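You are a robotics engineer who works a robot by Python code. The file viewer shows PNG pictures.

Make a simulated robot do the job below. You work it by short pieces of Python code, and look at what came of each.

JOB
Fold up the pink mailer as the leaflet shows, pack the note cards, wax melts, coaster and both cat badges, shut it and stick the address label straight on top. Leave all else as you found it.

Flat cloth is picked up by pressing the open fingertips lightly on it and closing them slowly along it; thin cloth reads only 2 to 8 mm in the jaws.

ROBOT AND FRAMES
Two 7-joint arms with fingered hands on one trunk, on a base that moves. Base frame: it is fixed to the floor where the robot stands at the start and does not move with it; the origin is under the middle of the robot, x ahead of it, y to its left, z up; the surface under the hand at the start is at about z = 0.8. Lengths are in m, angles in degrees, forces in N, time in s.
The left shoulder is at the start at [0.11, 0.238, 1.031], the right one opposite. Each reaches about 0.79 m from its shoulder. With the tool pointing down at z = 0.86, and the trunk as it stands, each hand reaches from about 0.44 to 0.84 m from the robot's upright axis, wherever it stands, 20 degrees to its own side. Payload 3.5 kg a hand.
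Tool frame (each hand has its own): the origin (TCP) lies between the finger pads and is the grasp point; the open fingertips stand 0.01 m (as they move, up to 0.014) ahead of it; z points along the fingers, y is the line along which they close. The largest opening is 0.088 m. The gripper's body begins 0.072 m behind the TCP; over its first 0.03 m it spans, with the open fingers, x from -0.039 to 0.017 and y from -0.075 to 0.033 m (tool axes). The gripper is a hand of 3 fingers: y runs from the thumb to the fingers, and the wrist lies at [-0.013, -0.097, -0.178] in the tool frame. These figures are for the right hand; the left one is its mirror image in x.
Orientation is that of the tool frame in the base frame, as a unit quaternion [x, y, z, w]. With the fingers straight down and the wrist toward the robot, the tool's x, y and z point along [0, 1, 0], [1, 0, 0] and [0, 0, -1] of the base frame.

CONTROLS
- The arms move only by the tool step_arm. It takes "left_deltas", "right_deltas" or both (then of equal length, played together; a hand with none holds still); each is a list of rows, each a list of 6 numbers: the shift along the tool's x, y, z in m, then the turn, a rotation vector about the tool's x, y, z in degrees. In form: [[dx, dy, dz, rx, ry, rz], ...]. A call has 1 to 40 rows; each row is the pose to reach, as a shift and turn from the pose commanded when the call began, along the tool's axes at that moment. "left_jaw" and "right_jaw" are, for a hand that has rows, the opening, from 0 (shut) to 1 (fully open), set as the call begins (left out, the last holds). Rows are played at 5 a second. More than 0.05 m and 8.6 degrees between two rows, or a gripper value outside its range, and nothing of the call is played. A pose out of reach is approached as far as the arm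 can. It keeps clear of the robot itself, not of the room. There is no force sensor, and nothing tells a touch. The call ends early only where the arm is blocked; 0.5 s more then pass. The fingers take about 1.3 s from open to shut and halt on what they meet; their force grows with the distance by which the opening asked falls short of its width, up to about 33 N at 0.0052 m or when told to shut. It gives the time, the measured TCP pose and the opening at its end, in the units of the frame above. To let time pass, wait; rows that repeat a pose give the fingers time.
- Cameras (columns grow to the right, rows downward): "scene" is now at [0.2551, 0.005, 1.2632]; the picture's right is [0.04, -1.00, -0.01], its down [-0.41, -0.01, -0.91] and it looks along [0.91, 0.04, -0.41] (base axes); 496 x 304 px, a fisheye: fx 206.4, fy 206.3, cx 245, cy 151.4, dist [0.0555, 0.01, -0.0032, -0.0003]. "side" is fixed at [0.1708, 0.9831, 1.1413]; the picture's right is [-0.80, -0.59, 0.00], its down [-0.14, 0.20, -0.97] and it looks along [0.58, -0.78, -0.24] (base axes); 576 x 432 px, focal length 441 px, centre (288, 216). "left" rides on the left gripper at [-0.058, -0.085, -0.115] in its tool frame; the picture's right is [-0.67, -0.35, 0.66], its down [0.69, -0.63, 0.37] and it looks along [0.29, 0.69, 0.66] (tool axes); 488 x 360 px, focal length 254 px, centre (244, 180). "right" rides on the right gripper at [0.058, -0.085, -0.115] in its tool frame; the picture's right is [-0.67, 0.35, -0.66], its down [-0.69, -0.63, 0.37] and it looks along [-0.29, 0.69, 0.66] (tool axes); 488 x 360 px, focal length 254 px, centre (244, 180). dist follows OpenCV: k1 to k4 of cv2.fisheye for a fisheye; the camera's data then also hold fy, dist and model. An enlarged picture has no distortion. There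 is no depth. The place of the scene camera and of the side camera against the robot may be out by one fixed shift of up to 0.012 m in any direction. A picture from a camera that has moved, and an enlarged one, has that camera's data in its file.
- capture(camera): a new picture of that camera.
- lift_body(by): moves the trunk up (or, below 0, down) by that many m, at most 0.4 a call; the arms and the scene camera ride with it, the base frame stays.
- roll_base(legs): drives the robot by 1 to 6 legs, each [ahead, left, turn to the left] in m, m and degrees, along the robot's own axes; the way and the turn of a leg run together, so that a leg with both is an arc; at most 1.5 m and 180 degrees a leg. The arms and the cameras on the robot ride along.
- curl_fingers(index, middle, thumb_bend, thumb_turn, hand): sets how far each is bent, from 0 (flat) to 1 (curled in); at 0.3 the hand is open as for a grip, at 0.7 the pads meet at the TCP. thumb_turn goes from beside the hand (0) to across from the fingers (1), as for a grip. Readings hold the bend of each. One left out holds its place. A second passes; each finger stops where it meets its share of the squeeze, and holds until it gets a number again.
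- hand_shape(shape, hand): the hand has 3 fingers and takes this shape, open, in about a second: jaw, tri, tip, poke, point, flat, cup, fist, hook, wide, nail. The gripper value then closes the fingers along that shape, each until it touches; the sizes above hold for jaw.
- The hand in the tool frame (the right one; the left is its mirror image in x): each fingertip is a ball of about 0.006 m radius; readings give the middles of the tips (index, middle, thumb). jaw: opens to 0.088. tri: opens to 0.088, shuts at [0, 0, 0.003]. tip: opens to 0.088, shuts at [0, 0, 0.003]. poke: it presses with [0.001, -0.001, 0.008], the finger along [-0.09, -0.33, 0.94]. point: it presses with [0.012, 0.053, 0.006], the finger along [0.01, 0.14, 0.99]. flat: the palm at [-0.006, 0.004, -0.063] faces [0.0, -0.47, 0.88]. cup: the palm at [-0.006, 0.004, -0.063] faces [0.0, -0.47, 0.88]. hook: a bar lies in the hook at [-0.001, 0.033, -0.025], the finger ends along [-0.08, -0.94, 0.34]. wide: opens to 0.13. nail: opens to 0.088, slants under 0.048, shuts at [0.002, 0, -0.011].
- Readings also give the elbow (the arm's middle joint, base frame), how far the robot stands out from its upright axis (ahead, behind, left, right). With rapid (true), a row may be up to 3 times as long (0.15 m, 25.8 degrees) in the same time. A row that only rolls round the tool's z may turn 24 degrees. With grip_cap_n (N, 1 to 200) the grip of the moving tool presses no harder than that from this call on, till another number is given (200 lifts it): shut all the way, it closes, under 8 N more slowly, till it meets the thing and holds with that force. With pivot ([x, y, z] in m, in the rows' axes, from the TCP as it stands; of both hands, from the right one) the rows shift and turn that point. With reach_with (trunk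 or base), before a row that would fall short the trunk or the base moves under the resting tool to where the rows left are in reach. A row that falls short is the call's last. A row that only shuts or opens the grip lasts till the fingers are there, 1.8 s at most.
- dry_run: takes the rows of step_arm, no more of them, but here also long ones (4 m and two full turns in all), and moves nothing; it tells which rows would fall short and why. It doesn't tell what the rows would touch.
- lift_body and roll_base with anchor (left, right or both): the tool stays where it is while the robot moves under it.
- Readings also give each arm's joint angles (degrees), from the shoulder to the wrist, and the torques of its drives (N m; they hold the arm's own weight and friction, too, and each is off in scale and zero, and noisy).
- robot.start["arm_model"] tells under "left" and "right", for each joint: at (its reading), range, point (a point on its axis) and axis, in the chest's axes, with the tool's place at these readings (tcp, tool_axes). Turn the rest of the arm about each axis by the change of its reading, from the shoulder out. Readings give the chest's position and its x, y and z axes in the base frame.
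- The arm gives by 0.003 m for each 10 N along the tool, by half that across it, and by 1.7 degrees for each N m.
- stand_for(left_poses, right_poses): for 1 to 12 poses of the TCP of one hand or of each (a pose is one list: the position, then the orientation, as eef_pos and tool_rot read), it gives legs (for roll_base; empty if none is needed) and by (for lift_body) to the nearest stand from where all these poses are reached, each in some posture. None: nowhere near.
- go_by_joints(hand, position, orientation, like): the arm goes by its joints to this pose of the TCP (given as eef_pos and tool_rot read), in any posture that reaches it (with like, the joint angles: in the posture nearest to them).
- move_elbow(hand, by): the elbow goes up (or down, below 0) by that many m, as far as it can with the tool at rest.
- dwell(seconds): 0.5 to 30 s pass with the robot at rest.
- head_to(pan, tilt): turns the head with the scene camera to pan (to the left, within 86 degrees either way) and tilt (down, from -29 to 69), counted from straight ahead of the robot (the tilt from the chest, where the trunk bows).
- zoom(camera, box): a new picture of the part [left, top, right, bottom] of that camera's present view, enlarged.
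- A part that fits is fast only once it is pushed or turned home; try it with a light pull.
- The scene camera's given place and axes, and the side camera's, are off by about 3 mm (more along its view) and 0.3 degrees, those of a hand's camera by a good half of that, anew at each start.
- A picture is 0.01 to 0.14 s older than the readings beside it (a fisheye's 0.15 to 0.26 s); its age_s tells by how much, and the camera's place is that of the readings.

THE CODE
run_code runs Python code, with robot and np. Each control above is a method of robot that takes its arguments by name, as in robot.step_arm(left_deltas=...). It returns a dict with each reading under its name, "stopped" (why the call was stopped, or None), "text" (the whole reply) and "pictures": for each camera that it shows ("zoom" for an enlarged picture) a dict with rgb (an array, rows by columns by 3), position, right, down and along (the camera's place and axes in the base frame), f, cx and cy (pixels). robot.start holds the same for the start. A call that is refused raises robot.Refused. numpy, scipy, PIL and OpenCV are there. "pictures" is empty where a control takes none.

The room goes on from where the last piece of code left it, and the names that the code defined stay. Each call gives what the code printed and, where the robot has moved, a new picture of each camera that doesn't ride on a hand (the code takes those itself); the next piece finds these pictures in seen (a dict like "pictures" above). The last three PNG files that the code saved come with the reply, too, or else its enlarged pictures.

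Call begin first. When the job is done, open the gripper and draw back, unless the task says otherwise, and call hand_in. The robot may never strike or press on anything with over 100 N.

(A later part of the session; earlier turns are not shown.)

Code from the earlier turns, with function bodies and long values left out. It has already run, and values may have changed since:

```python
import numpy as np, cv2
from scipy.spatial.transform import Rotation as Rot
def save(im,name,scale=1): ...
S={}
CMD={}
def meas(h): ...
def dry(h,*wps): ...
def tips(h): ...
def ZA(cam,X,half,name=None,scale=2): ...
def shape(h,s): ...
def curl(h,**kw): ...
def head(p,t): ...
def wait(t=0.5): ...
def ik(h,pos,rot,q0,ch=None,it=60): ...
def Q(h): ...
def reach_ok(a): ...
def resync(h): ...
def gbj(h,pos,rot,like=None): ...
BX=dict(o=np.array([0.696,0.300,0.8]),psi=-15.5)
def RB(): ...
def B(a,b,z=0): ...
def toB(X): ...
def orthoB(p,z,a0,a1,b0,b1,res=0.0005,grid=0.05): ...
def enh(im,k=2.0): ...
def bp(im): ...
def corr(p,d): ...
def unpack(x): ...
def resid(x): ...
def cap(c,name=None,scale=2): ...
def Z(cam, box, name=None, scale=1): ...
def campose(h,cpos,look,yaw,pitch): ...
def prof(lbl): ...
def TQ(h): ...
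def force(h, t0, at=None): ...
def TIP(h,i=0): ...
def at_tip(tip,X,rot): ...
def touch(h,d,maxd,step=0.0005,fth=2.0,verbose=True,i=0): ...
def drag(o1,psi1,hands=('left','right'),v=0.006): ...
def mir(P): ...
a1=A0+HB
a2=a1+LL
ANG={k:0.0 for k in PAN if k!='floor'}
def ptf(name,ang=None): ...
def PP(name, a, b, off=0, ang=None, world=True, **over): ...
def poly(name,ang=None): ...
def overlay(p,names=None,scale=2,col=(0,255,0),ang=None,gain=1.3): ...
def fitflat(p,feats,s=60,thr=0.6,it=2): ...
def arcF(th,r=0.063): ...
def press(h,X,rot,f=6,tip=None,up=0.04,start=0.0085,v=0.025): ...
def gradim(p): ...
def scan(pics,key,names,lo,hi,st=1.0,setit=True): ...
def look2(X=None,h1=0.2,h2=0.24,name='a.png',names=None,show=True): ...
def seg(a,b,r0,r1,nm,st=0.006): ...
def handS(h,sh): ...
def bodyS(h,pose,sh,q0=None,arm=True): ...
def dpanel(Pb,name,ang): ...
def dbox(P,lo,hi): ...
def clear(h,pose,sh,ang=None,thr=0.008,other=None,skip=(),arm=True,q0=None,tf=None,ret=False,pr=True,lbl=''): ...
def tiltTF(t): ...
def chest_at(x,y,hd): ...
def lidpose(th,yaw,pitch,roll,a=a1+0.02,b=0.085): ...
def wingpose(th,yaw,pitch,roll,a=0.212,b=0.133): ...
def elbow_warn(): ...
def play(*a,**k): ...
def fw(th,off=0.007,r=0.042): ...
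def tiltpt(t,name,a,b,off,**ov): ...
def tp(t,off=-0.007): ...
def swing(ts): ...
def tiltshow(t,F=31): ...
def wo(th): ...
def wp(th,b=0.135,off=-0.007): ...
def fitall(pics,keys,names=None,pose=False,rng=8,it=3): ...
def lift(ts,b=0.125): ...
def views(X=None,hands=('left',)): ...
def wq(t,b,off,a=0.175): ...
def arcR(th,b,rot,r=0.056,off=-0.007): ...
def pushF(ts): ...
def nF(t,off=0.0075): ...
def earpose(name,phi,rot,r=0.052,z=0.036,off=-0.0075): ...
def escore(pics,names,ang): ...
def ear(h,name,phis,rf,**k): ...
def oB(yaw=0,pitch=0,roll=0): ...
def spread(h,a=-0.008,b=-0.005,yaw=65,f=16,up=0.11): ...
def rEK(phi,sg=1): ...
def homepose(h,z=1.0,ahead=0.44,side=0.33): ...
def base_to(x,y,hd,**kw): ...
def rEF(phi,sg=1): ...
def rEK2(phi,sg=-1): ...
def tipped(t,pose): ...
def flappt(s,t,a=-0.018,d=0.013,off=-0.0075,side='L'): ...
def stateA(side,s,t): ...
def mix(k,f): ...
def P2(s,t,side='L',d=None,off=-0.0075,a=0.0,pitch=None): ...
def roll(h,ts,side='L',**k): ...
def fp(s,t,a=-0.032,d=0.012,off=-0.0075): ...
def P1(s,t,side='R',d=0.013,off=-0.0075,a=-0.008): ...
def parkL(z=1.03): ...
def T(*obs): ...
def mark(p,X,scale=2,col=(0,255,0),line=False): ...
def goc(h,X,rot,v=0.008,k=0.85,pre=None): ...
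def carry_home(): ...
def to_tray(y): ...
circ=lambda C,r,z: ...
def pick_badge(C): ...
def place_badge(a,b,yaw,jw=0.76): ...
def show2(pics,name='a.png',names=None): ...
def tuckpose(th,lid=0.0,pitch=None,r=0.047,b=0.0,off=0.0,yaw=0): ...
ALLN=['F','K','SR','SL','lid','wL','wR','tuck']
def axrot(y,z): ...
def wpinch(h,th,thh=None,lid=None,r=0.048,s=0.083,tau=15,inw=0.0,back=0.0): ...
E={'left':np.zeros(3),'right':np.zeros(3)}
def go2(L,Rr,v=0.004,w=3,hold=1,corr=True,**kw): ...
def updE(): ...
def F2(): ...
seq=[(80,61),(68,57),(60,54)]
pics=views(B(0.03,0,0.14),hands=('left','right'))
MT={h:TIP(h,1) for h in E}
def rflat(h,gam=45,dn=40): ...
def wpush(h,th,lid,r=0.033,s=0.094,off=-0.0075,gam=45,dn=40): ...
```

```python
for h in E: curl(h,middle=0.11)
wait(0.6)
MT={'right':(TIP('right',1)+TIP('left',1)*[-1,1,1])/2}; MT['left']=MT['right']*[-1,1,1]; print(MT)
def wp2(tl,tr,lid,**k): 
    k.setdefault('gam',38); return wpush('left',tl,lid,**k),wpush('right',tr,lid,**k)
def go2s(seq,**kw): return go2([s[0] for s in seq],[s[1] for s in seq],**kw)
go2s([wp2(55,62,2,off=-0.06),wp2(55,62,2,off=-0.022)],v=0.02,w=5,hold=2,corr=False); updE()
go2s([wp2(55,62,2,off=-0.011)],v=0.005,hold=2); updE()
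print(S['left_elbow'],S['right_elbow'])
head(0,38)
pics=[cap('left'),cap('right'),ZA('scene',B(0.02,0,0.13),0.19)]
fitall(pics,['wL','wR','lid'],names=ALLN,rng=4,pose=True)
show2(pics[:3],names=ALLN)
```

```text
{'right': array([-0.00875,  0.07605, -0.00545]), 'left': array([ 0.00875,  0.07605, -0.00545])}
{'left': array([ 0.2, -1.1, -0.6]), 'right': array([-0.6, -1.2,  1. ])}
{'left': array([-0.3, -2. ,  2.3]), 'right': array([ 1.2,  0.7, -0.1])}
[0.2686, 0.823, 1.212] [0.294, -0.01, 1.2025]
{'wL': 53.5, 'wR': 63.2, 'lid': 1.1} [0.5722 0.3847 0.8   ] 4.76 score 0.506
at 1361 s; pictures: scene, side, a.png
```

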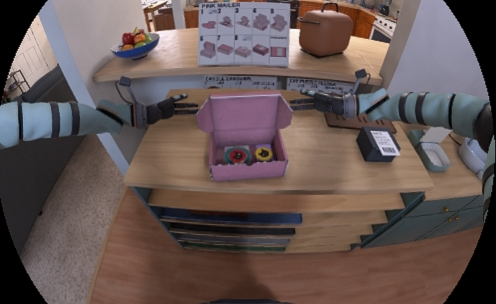

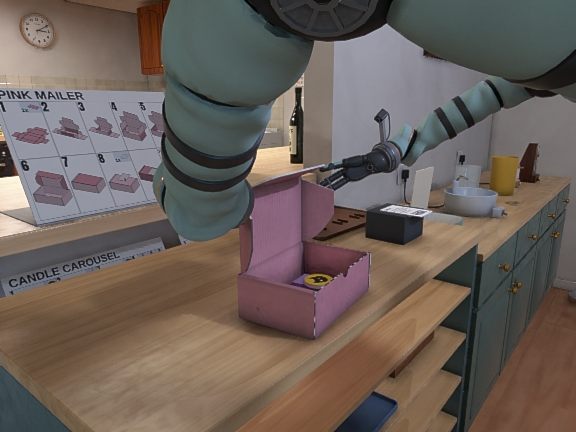

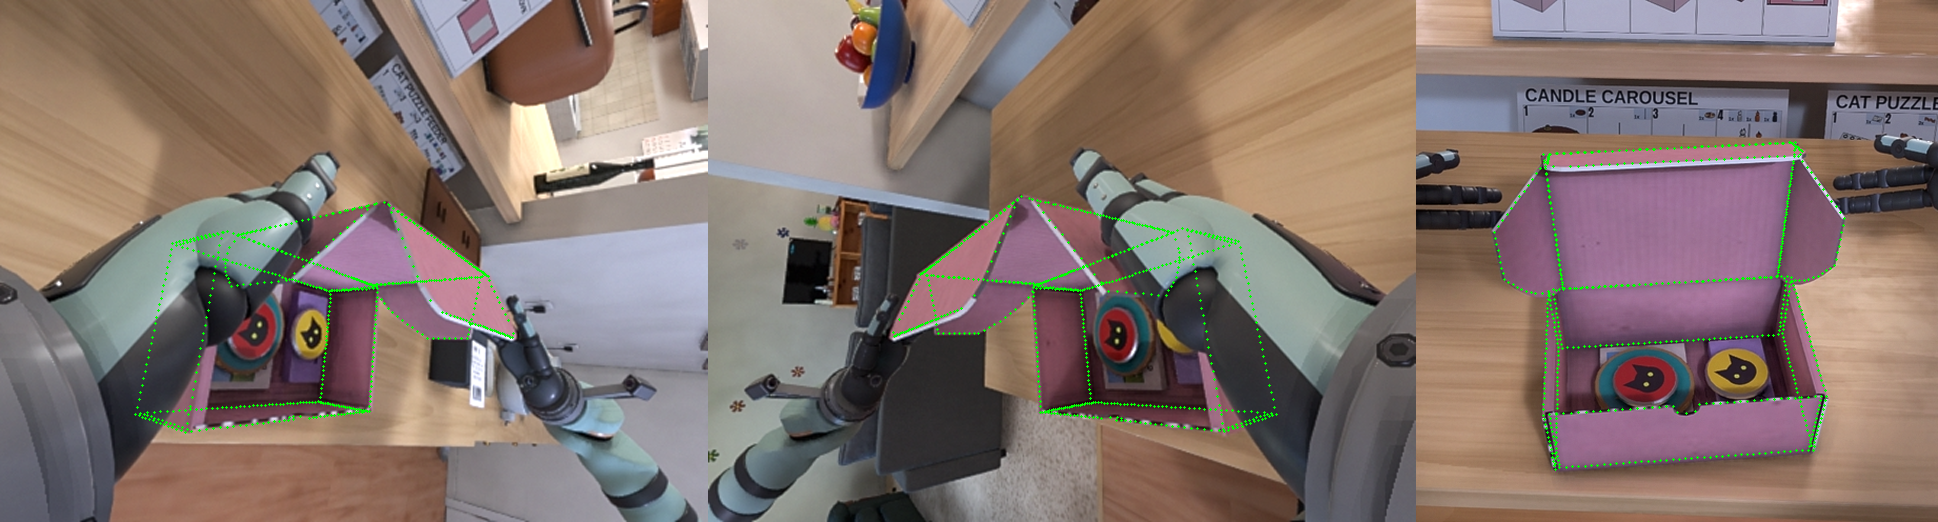

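```python
go2s([wp2(54,63,1.5),wp2(70,76,2),wp2(85,88,2),wp2(99,99,3)],v=0.003,hold=2)
print([np.round(toB(tips(h)[1])*1000,1) for h in E])
ANG.update(wL=92,wR=92)
def look3(keys=('wL','wR','lid'),rng=10,pose=True,X=None,half=0.19):
    global pics
    pics=[cap('left'),cap('right'),ZA('scene',B(0.0,0,0.11) if X is None else X,half),ZA('side',B(0,0,0.1),0.2)]
    fitall(pics,list(keys),names=ALLN,rng=rng,pose=pose)
    show2(pics[:3],names=ALLN)
look3()
```

```text
[array([ 36. , 100. , 166.2]), array([  34.4, -100.2,  167.3])]
{'wL': 94.0, 'wR': 95.3, 'lid': 2.4} [0.5698 0.384  0.8   ] 4.69 score 0.480
at 1365 s; pictures: scene, side, a.png
```

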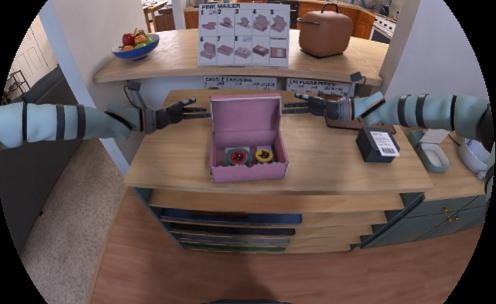

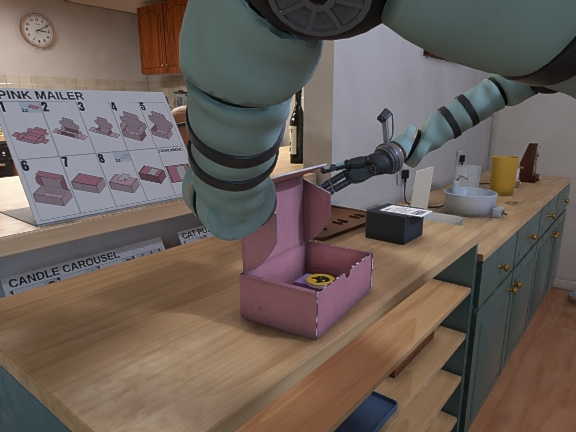

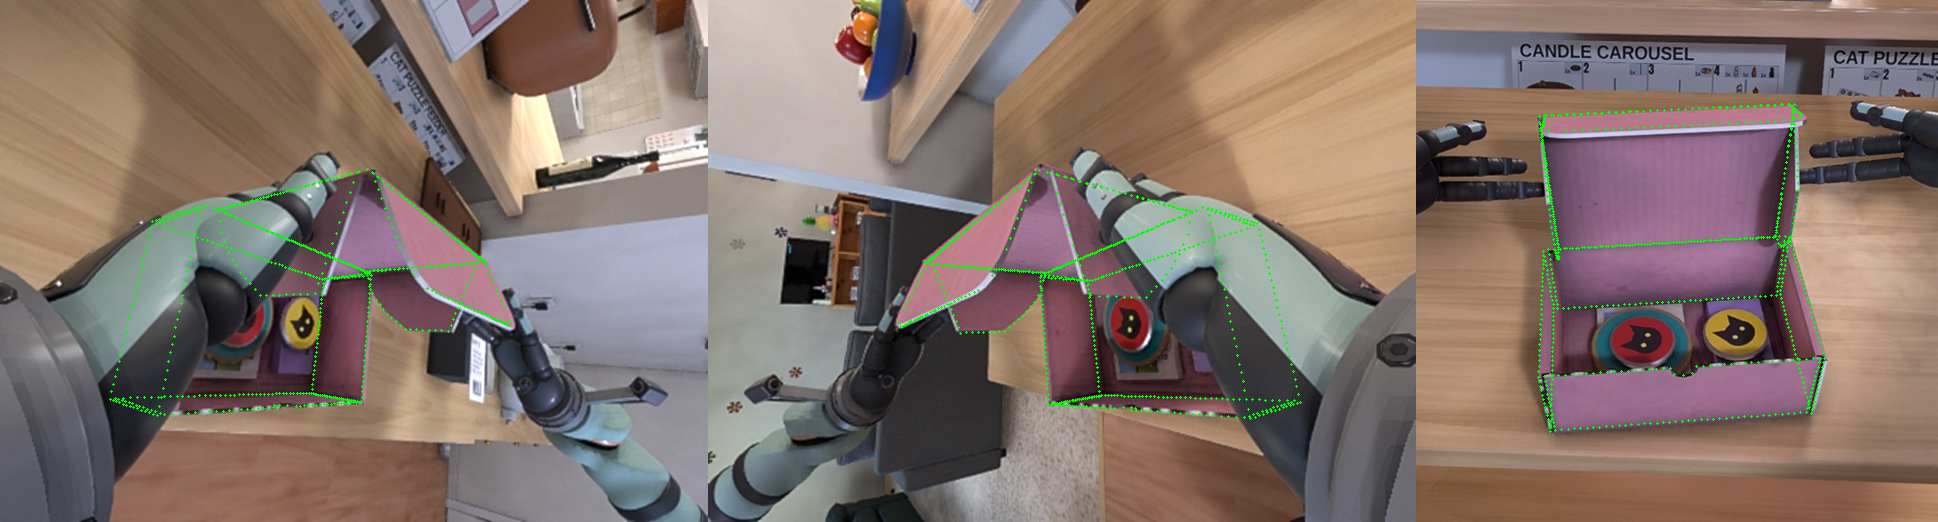

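```python
o_ref=BX['o'].copy(); print(o_ref)
kw=dict(r=0.031,s=0.091)
go2s([wp2(101,101,4,**kw),wp2(101,101,12,**kw),wp2(101,101,20,**kw),wp2(101,101,27,**kw)],v=0.003,hold=2)
print([np.round(toB(tips(h)[1])*1000,1) for h in E])
ANG.update(lid=24); look3(rng=8)
a=ZA('left',B(0.05,-0.1,0.08),0.05); b=ZA('right',B(0.05,0.1,0.08),0.05)
save(np.hstack([mark(p,[]) for p in (a,b)]),'b.png')
```

```text
[0.56983333 0.384      0.8       ]
[array([  4.5,  99.4, 144.4]), array([  4.2, -98. , 145.4])]
{'wL': 94.8, 'wR': 100.6, 'lid': 17.5} [0.5648 0.382  0.8   ] 5.94 score 0.448
at 1373 s; pictures: scene, side, a.png, b.png
```

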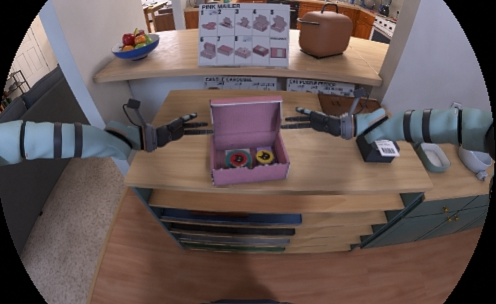

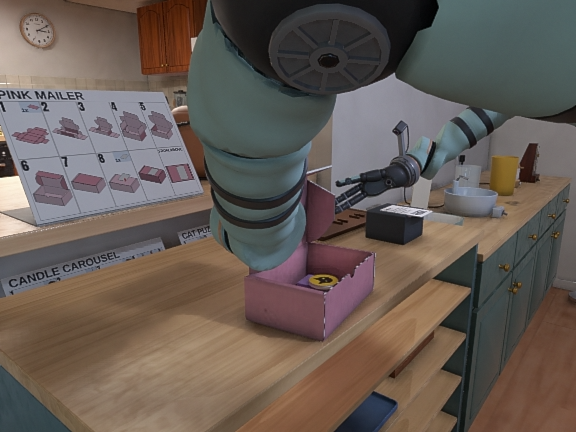

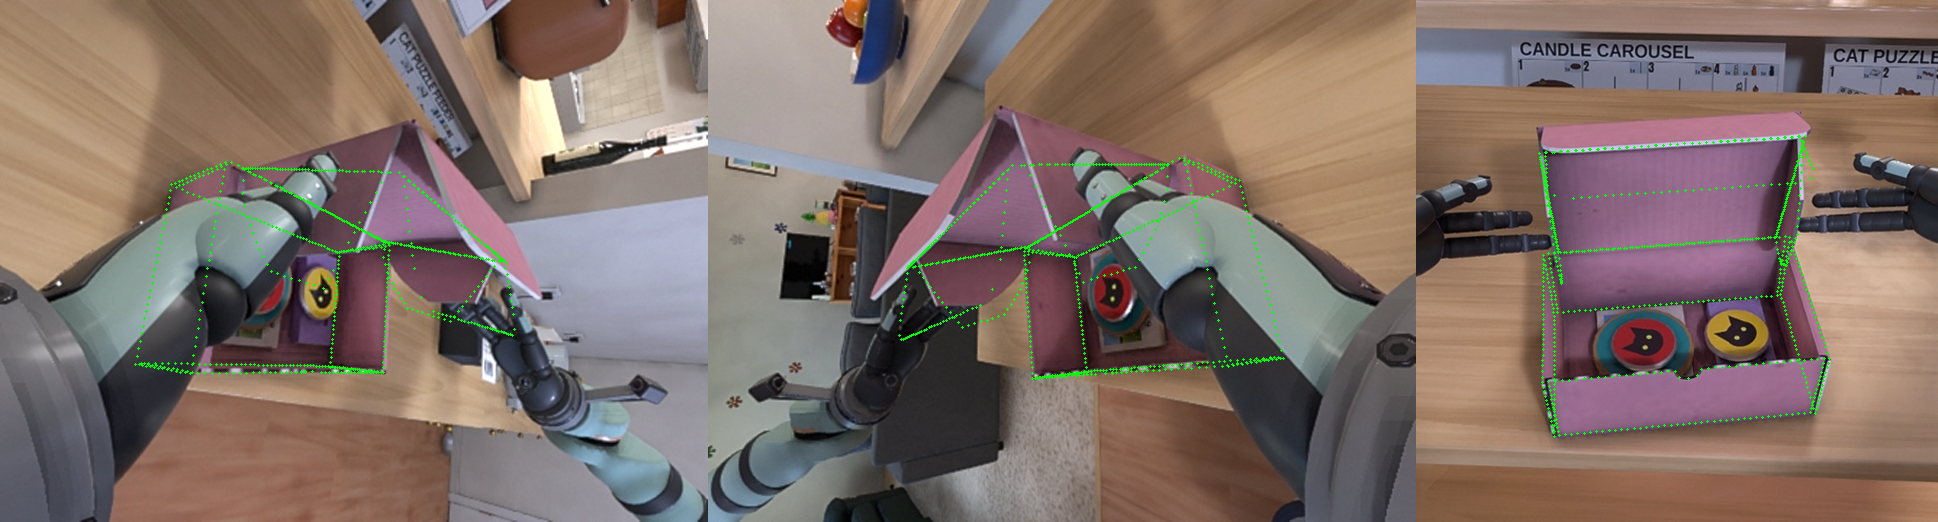

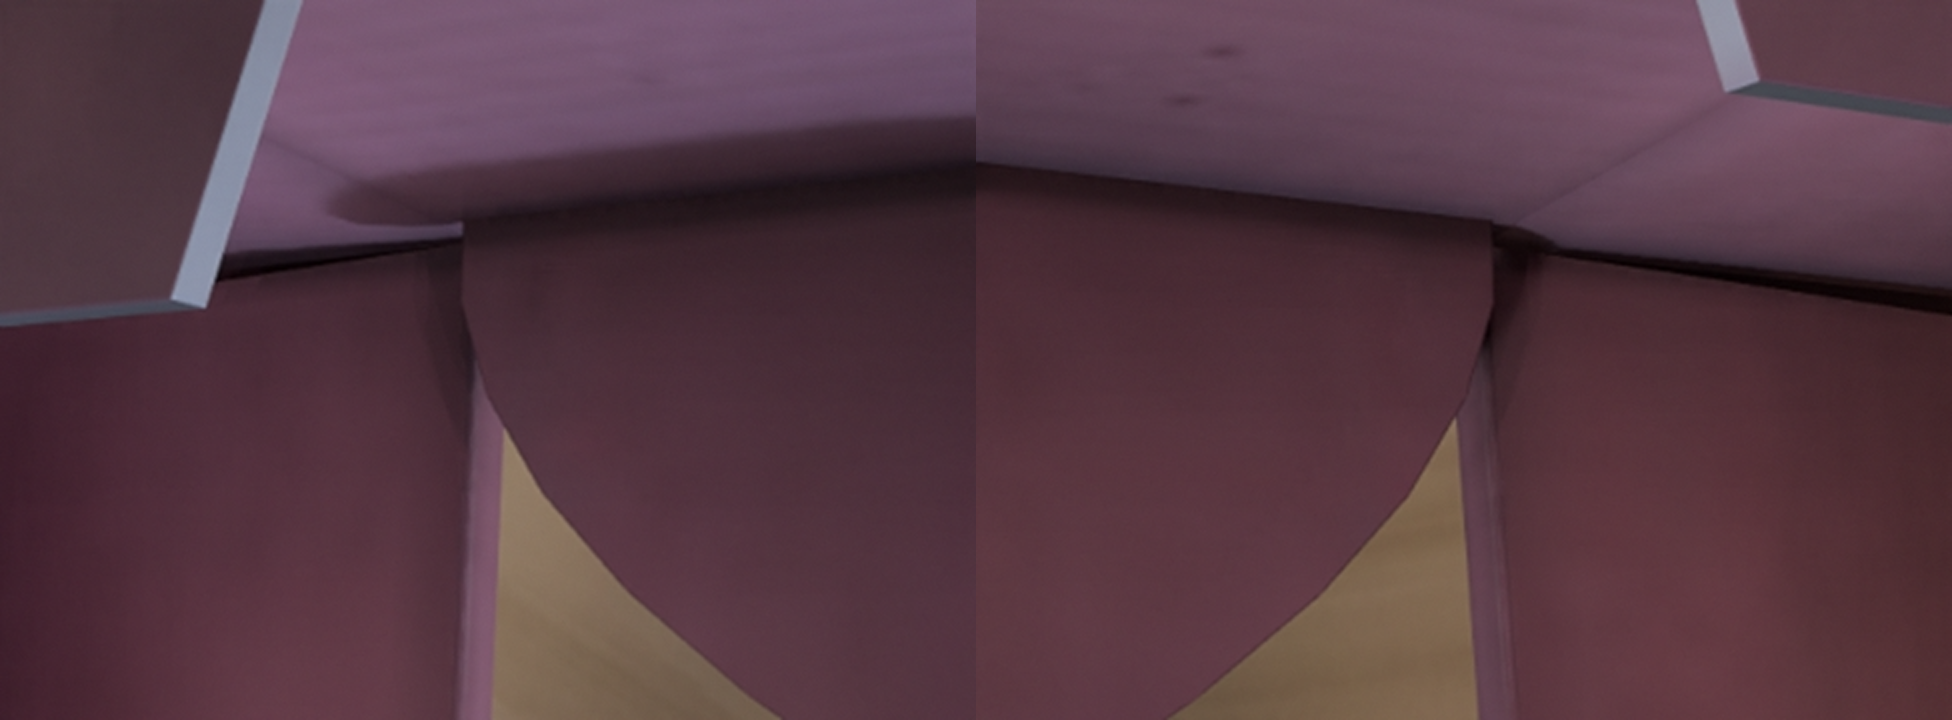

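```python
ANG.update(lid=7,wL=93,wR=93); fitall(pics,['lid','wL','wR','tuck'],names=ALLN,rng=8,pose=True)
show2(pics[:3],names=ALLN)
def inwing(h,X):
    sg=1 if h=='left' else -1; w='wL' if sg>0 else 'wR'
    o=PP(w,a1,sg*0.0962); es=(PP(w,a1+0.1,sg*0.0962)-o)/0.1; er=(PP(w,a1,sg*0.1962)-o)/0.1; en=(PP(w,a1,sg*0.0962,0.1)-o)/0.1
    return np.round(np.array([(X-o)@es,(X-o)@er,(X-o)@en])*1000,1)
for h in E: print(h,[inwing(h,t) for t in tips(h)],S[h+'_bend'])
a=ZA('scene',tips('left')[1],0.04); b=ZA('scene',tips('right')[1],0.04)
save(np.hstack([mark(p,[],1.8) for p in (a,b)]),'b.png')
```

```text
{'lid': 5.0, 'wL': 92.8, 'wR': 95.3, 'tuck': 66.9} [0.5648 0.3815 0.8   ] 5.94 score 0.467
left [array([ 80.3,  36.6, -20.7]), array([73.1, 55.2, -7.8]), array([119.1,  40.6, -44.5])] [0.0, 0.11, 0.73, 0.06]
right [array([ 83. ,  42. , -18.6]), array([74.3, 59.8, -5.4]), array([119.8,  45.5, -43.2])] [0.0, 0.1, 0.33, 0.05]
at 1375 s; pictures: a.png, b.png
```

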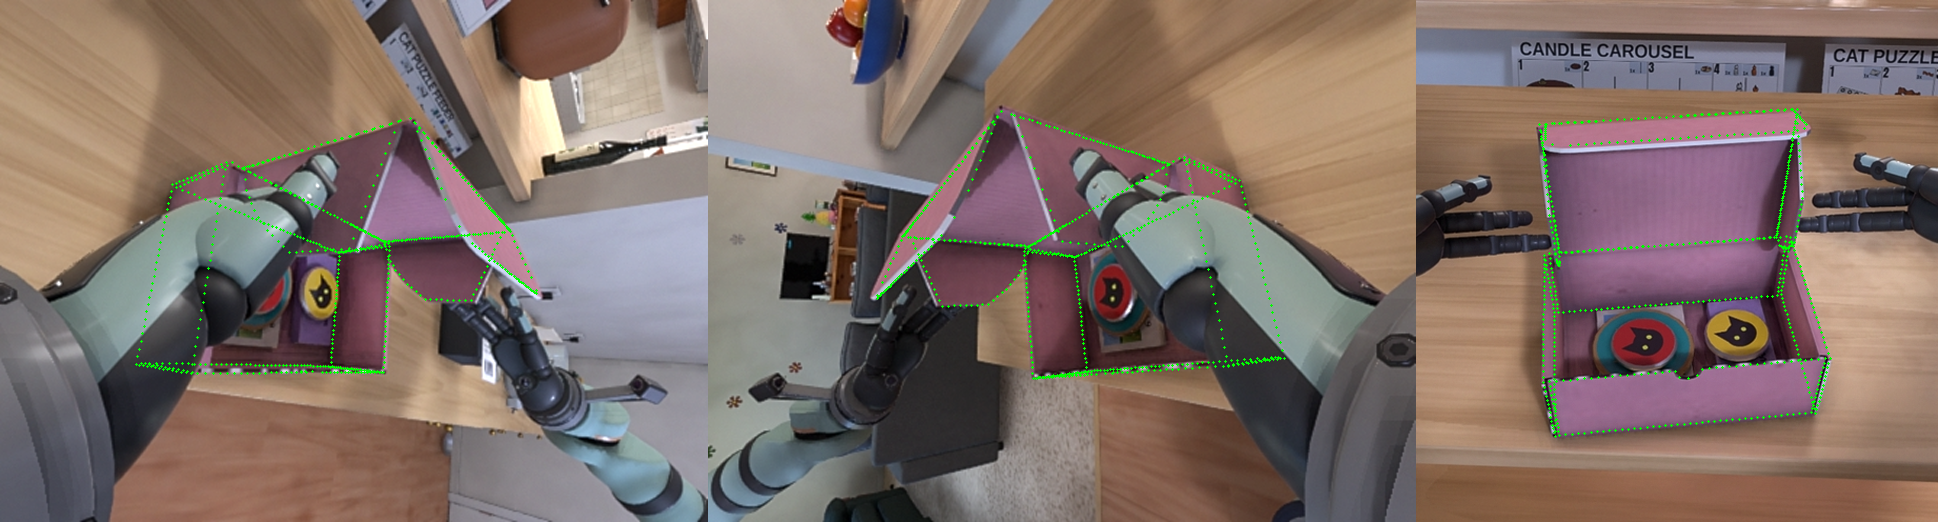

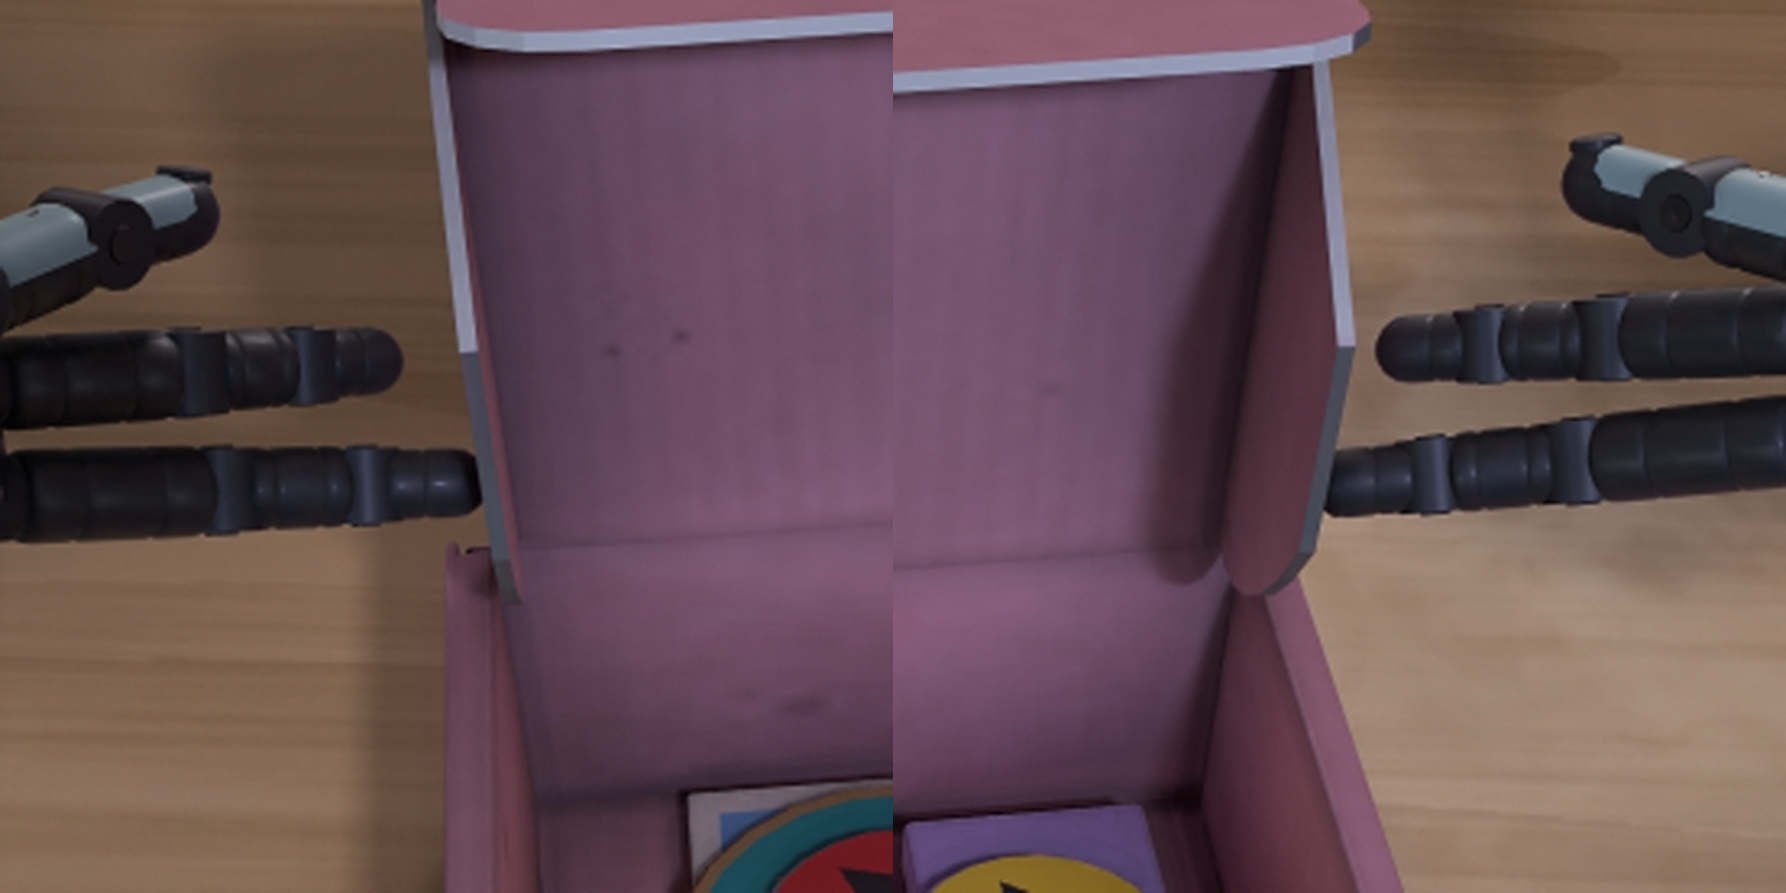

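```python
kw=dict(r=0.052,s=0.075)
go2s([wp2(95,97,4.5,**kw),wp2(80,82,4,**kw),wp2(66,68,3.5,**kw),wp2(55,57,3.5,**kw),wp2(55,57,3.5,off=-0.03,**kw)],v=0.004,hold=1)
go2s([((B(0.0,0.25,0.19),oB(-75,45)),(B(0.0,-0.25,0.19),oB(75,45)))],v=0.02,w=5,hold=1,corr=False)
for h in E: shape(h,'jaw')
go2s([(CMD['left'],CMD['right'])],hold=6,corr=False,lj=0.7,rj=0.7)
base_to(0.0,0.36,5.5)
ANG.update(wL=60,wR=63,lid=3); look3(('wL','wR','lid','tuck'),rng=8,half=0.25)
for h in E: print(S[h+'_opening'],[np.round(TIP(h,i),4) for i in range(3)])
```

```text
None [-0.0033, 0.3594, 4.9]
{'wL': 73.2, 'wR': 74.5, 'lid': 3.8, 'tuck': 67.2} [0.5593 0.3807 0.8   ] 4.49 score 0.455
0.0636 [array([-0.005 ,  0.0371,  0.004 ]), array([0.0087, 0.0362, 0.0018]), array([ 0.    , -0.0371,  0.0033])]
0.0629 [array([0.0055, 0.037 , 0.0029]), array([-0.009 ,  0.0375,  0.0033]), array([-0.0007, -0.0378,  0.0033])]
at 1394 s; pictures: scene, side, a.png
```

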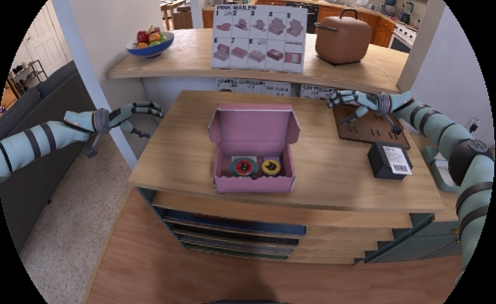

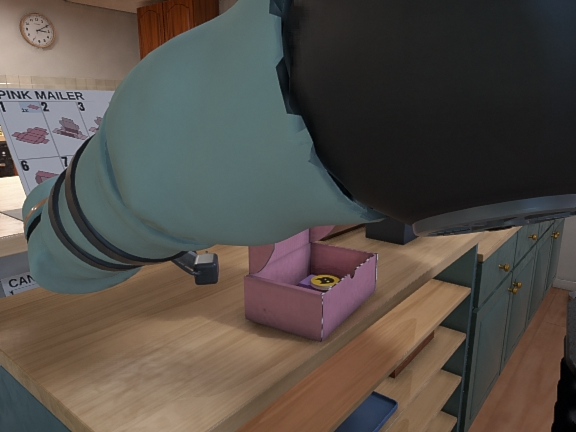

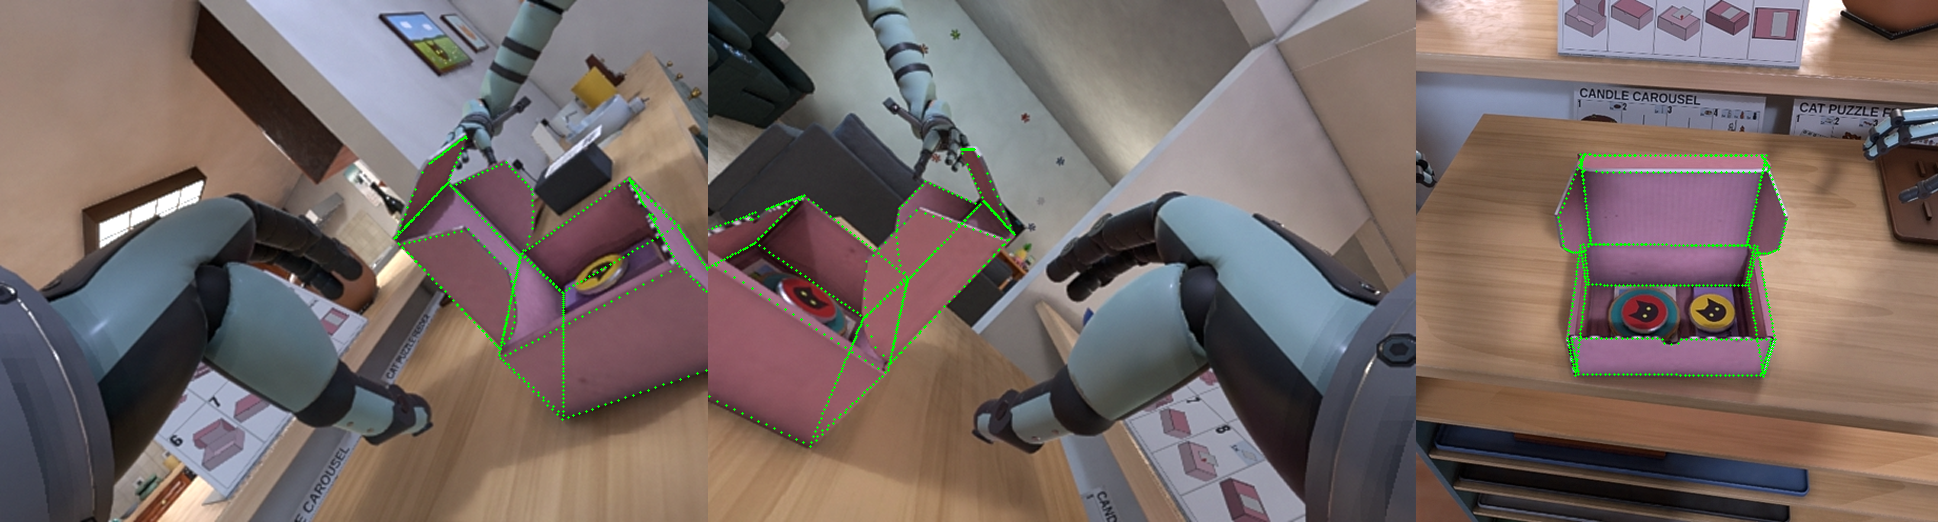

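```python
fitall(pics,['wL','wR','lid','tuck'],names=ALLN,rng=6,pose=True)
a=ZA('scene',B(0.05,0.1,0.08),0.035); b=ZA('scene',B(0.05,-0.1,0.08),0.035)
save(np.hstack([mark(p,[],1.5) for p in (a,b)]),'b.png')
JW=0.0375
def cgrip(h,lid,thw=96,lift=0.0,out=0.0,rt=0.026,yaw=15,tuck=None,rw=0.042):
    """thumb on the wing, fingers on the tuck; pose rides with the lid"""
    sg=1 if h=='left' else -1; w='wL' if sg>0 else 'wR'; tuck=ANG['tuck'] if tuck is None else tuck
    kw={'lid':lid,'tuck':tuck,w:thw}
    Tt=PP(w,a1+0.086,sg*(0.0962+rw),-0.0075,**kw)
    F0=PP('tuck',a2+rt,0,-0.0075,**kw); nt=(PP('tuck',a2+rt,0,-0.1075,**kw)-F0)/0.1; et=(PP('tuck',a2+rt+0.1,0,-0.0075,**kw)-F0)/0.1
    inw=RB().apply([0,-sg,0.])
    d=F0-Tt; d-=inw*(d@inw); db=np.sqrt(max((2*JW)**2-d@d,1e-6))
    y=d+inw*db; y/=np.linalg.norm(y)
    x0=et-y*(et@y); x0/=np.linalg.norm(x0); x0*=(1 if h=='right' else -1)
    rot=Rot.from_matrix(np.c_[x0,y,np.cross(x0,y)])
    rot=rot*Rot.from_rotvec([0,np.radians(yaw)*(1 if h=='right' else -1),0])
    if toB(Tt+rot.apply([0,0,-0.1]))[0]>toB(Tt+Rot.from_matrix(np.c_[x0,y,np.cross(x0,y)]).apply([0,0,-0.1]))[0] and lid<20: pass
    return at_tip(np.array([0,-JW,0.003]),Tt+nt*lift-inw*out,rot)
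for yw in (15,-15):
    p=cgrip('right',4,yaw=yw); print(yw,'wrist',np.round(toB(p[0]+p[1].apply([-0.013,-0.097,-0.178])),3),'z',np.round(p[1].apply([0,0,1]),2))
```

```text
{'wL': 73.8, 'wR': 73.8, 'lid': 3.8, 'tuck': 67.2} [0.5593 0.3807 0.8   ] 4.35 score 0.456
15 wrist [ 0.092 -0.278  0.155] z [-0.45  0.84 -0.29]
-15 wrist [ 0.004 -0.287  0.185] z [ 0.04  0.89 -0.45]
at 1394 s; pictures: b.png
```

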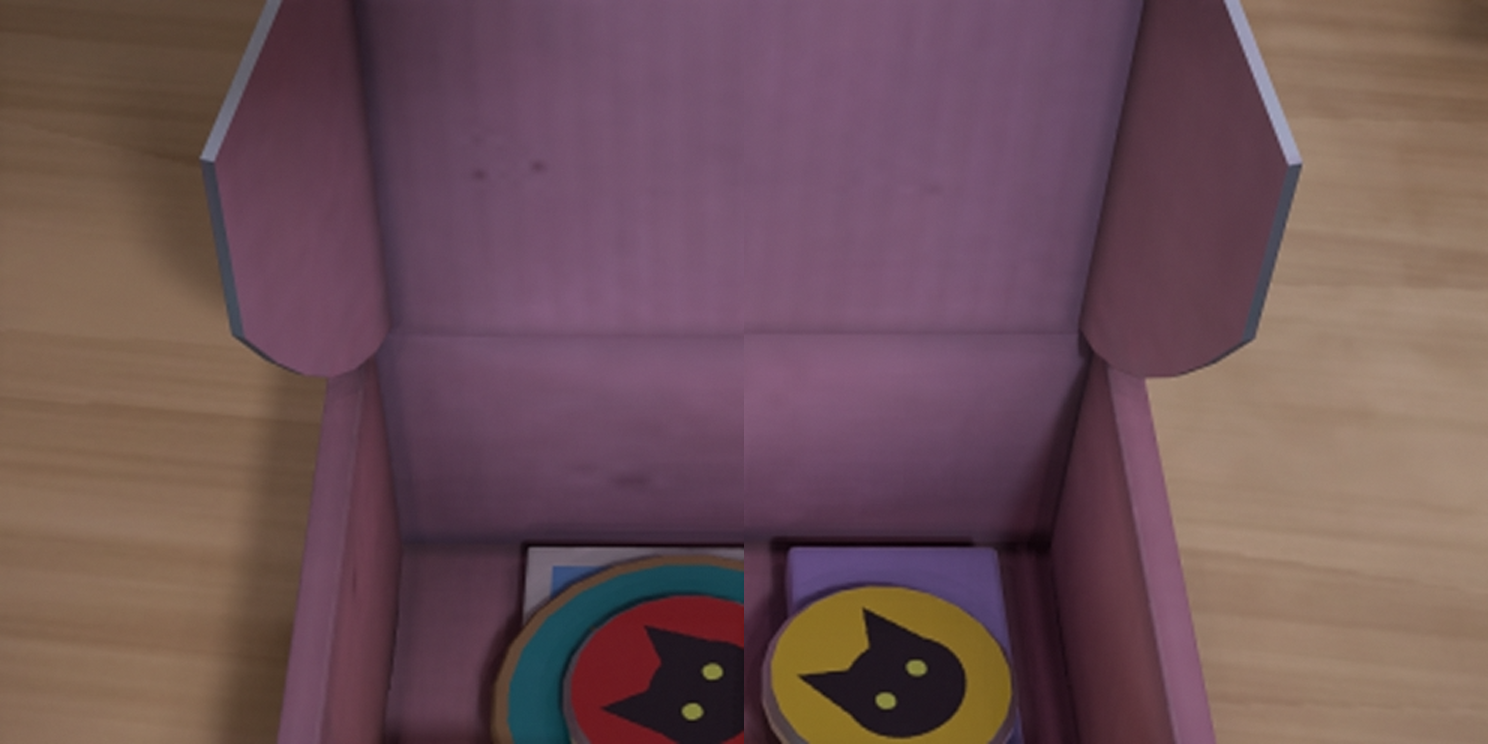

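```python
def cg2(lid,**k):
    k.setdefault('yaw',-15); return cgrip('left',lid,**k),cgrip('right',lid,**k)
seq=[cg2(4,out=0.08,lift=0.008),cg2(4,out=0.02,lift=0.008),cg2(4,lift=0.004),cg2(4),cg2(20),cg2(35),cg2(50),cg2(60,rw=0.03)]
for i,h in enumerate(E):
    for s in seq[3:]: print(h,np.round(toB(s[i][0])*1000),'wrist',np.round(toB(s[i][0]+s[i][1].apply([0.013*(1-2*i),-0.097,-0.178]))*1000),'cam',np.round(toB(s[i][0]+s[i][1].apply([-0.058*(1-2*i),-0.085,-0.115]))*1000))
    dry(h,*[s[i] for s in seq])
for l,s in zip((4,20,35,50,60),seq[3:]):
    clear('right',s[1],0.7,ang={**ANG,'wL':94,'wR':94,'lid':l},thr=0.025)
clear('right',seq[1][1],0.7,thr=0.025)
```

```text
left [ 35.  87. 193.] wrist [  4. 287. 185.] cam [-55. 212. 180.]
left [  4.  87. 178.] wrist [-24. 287. 162.] cam [-79. 212. 142.]
left [-21.  87. 157.] wrist [-44. 287. 134.] cam [-92. 212. 100.]
left [-39.  87. 131.] wrist [-55. 287. 103.] cam [-93. 212.  57.]
left [-44.  85. 116.] wrist [-53. 288. 108.] cam [-74. 219.  45.]
every row is in reach
left fingertips at the last pose, as now bent (base frame): [[0.483, 0.438, 0.932], [0.491, 0.442, 0.942], [0.532, 0.479, 0.894]]
right [ 35. -87. 193.] wrist [   4. -287.  185.] cam [ -55. -212.  180.]
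right [  4. -87. 178.] wrist [ -24. -287.  162.] cam [ -79. -212.  142.]
right [-21. -87. 157.] wrist [ -44. -287.  134.] cam [ -92. -212.  100.]
right [-39. -87. 131.] wrist [ -55. -287.  103.] cam [ -93. -212.   57.]
right [-44. -85. 116.] wrist [ -53. -288.  108.] cam [ -74. -219.   45.]
every row is in reach
right fingertips at the last pose, as now bent (base frame): [[0.492, 0.313, 0.932], [0.501, 0.312, 0.943], [0.547, 0.28, 0.894]]
 right  {'lid': ('mtip', 12), 'tuck': ('itip', -2), 'wR': ('ttip', 0)}
 right  {'lid': ('mtip', 12), 'tuck': ('itip', -2), 'wR': ('ttip', 0)}
 right  {'lid': ('mtip', 12), 'tuck': ('itip', -2), 'wR': ('ttip', 0)}
 right  {'lid': ('mtip', 12), 'tuck': ('itip', -2), 'eFR': ('ttip', 25), 'wR': ('ttip', 0), 'SR': ('t2', 21), 'pR': ('ttip', 20), 'IR': ('ttip', 20)}
 right  {'lid': ('mtip', 13), 'tuck': ('itip', -2), 'eFR': ('t3', 19), 'wR': ('ttip', 0), 'SR': ('t3', 14), 'pR': ('ttip', 13), 'IR': ('ttip', 13), 'table': ('cam', 20)}
 right  {'lid': ('mtip', 17), 'tuck': ('itip', 6), 'wR': ('ttip', 5)}
at 1394 s; pictures: scene, side
```

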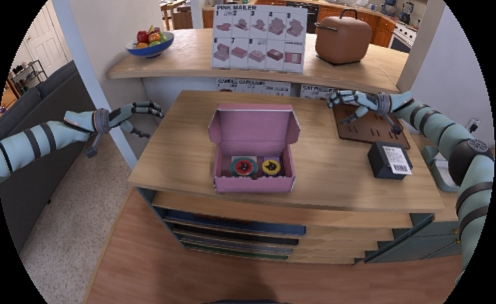

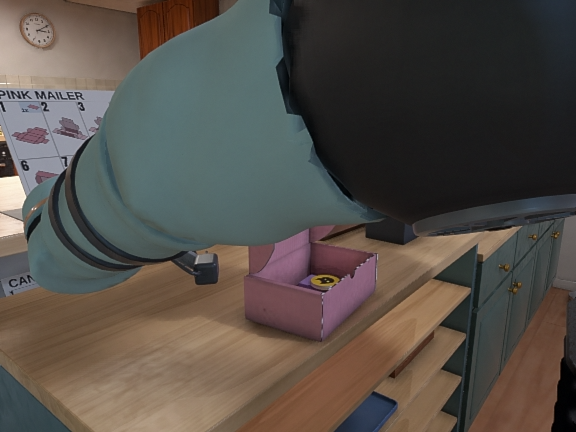

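```python
def cg2(lid,**k):
    k.setdefault('yaw',np.interp(lid,[4,50],[-15,14])); return cgrip('left',lid,**k),cgrip('right',lid,**k)
for l in (20,35,50,58):
    s=cg2(l); print(l,'wrist',np.round(toB(s[1][0]+s[1][1].apply([-0.013,-0.097,-0.178]))*1000),'cam',np.round(toB(s[1][0]+s[1][1].apply([0.058,-0.085,-0.115]))*1000))
    clear('right',s[1],0.7,ang={**ANG,'wL':94,'wR':94,'lid':l},thr=0.025)
go2s([cg2(4,out=0.08,lift=0.01),cg2(4,out=0.03,lift=0.008)],v=0.02,w=5,hold=2,corr=False); updE()
go2s([cg2(4,out=0.016,lift=0.007)],v=0.005,hold=2); updE()
look3(rng=3)
def intuck(X):
    o=PP('tuck',a2,0); er=(PP('tuck',a2+0.1,0)-o)/0.1; en=(PP('tuck',a2,0,0.1)-o)/0.1
    return np.round(np.array([(X-o)@er,toB(X)[1],(X-o)@en])*1000,1)
def rep():
    for h in E: t=tips(h); print(h,'fingers(r,b,n)',intuck(t[0]),intuck(t[1]),'thumb(s,r,n)',inwing(h,t[2]))
rep()
```

```text
20 wrist [   7. -289.  163.] cam [ -60. -223.  147.]
 right  {'lid': ('mtip', 11), 'tuck': ('itip', -1), 'wR': ('ttip', 0)}
35 wrist [  16. -286.  150.] cam [ -56. -232.  119.]
 right  {'lid': ('mtip', 11), 'tuck': ('itip', -1), 'wR': ('ttip', 0)}
50 wrist [  25. -279.  144.] cam [ -46. -237.   97.]
 right  {'lid': ('mtip', 11), 'tuck': ('mtip', -1), 'wR': ('ttip', 0), 'SR': ('ttip', 21), 'pR': ('ttip', 20), 'IR': ('ttip', 20)}
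58 wrist [  16. -279.  137.] cam [ -48. -237.   80.]
 right  {'lid': ('mtip', 11), 'tuck': ('mtip', -1), 'eFR': ('ttip', 12), 'wR': ('ttip', 0), 'SR': ('ttip', 9), 'pR': ('ttip', 7), 'IR': ('ttip', 7)}
{'left': array([-1.4, -0.3, -0.4]), 'right': array([-2. ,  0.4, -0.6])}
{'left': array([-1.7,  0.4, -0.2]), 'right': array([-1.2,  1.6, -0.6])}
{'wL': 76.9, 'wR': 75.0, 'lid': 3.2} [0.5583 0.3817 0.8   ] 4.49 score 0.322
left fingers(r,b,n) [ 31.7  82.5 -12.4] [ 19.   87.6 -14.8] thumb(s,r,n) [91.9 42.8 -9.6]
right fingers(r,b,n) [ 31.8 -83.7 -12.5] [ 17.8 -86.2 -15.5] thumb(s,r,n) [91.4 42.6 -8.6]
at 1398 s; pictures: scene, side, a.png
```

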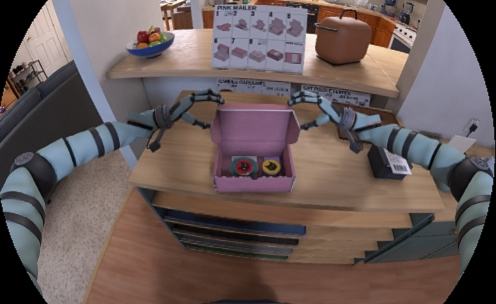

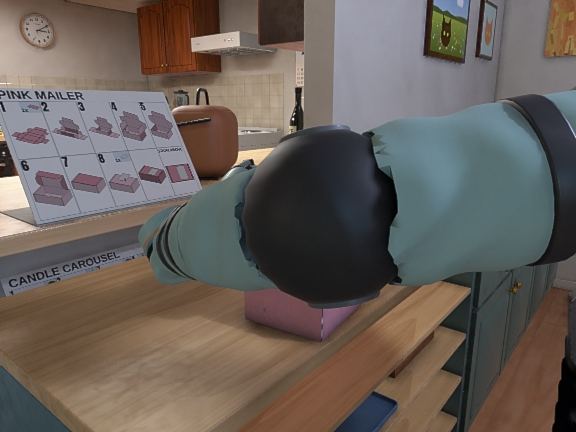

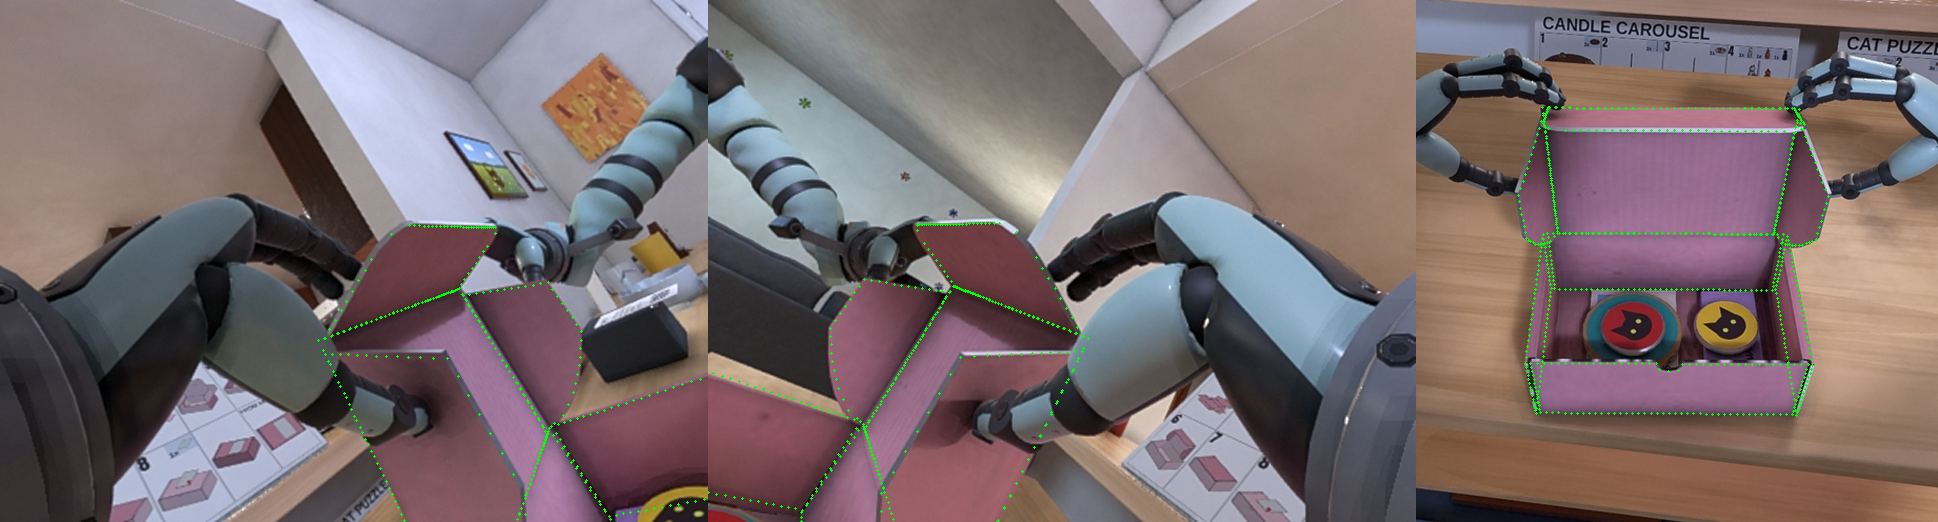

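```python
go2s([cg2(4,out=0.001,lift=0.005),cg2(4,out=0.001),cg2(10,out=0.001,lift=-0.001),cg2(20,out=0.001,lift=-0.001)],v=0.003,hold=2)
ANG.update(lid=17,wL=92,wR=92); look3(('lid','wL','wR','tuck'),rng=10); rep()
```

```text
{'lid': 22.0, 'wL': 95.1, 'wR': 91.0, 'tuck': 68.1} [0.5593 0.3822 0.8   ] 4.49 score 0.283
left fingers(r,b,n) [27.  67.4 -8.6] [12.9 68.5 -9.9] thumb(s,r,n) [86.2 40.2 -8.1]
right fingers(r,b,n) [ 27.7 -70.4 -10.4] [ 13.2 -70.6 -11.4] thumb(s,r,n) [88.2 41.3 -5.7]
at 1403 s; pictures: scene, side, a.png
```

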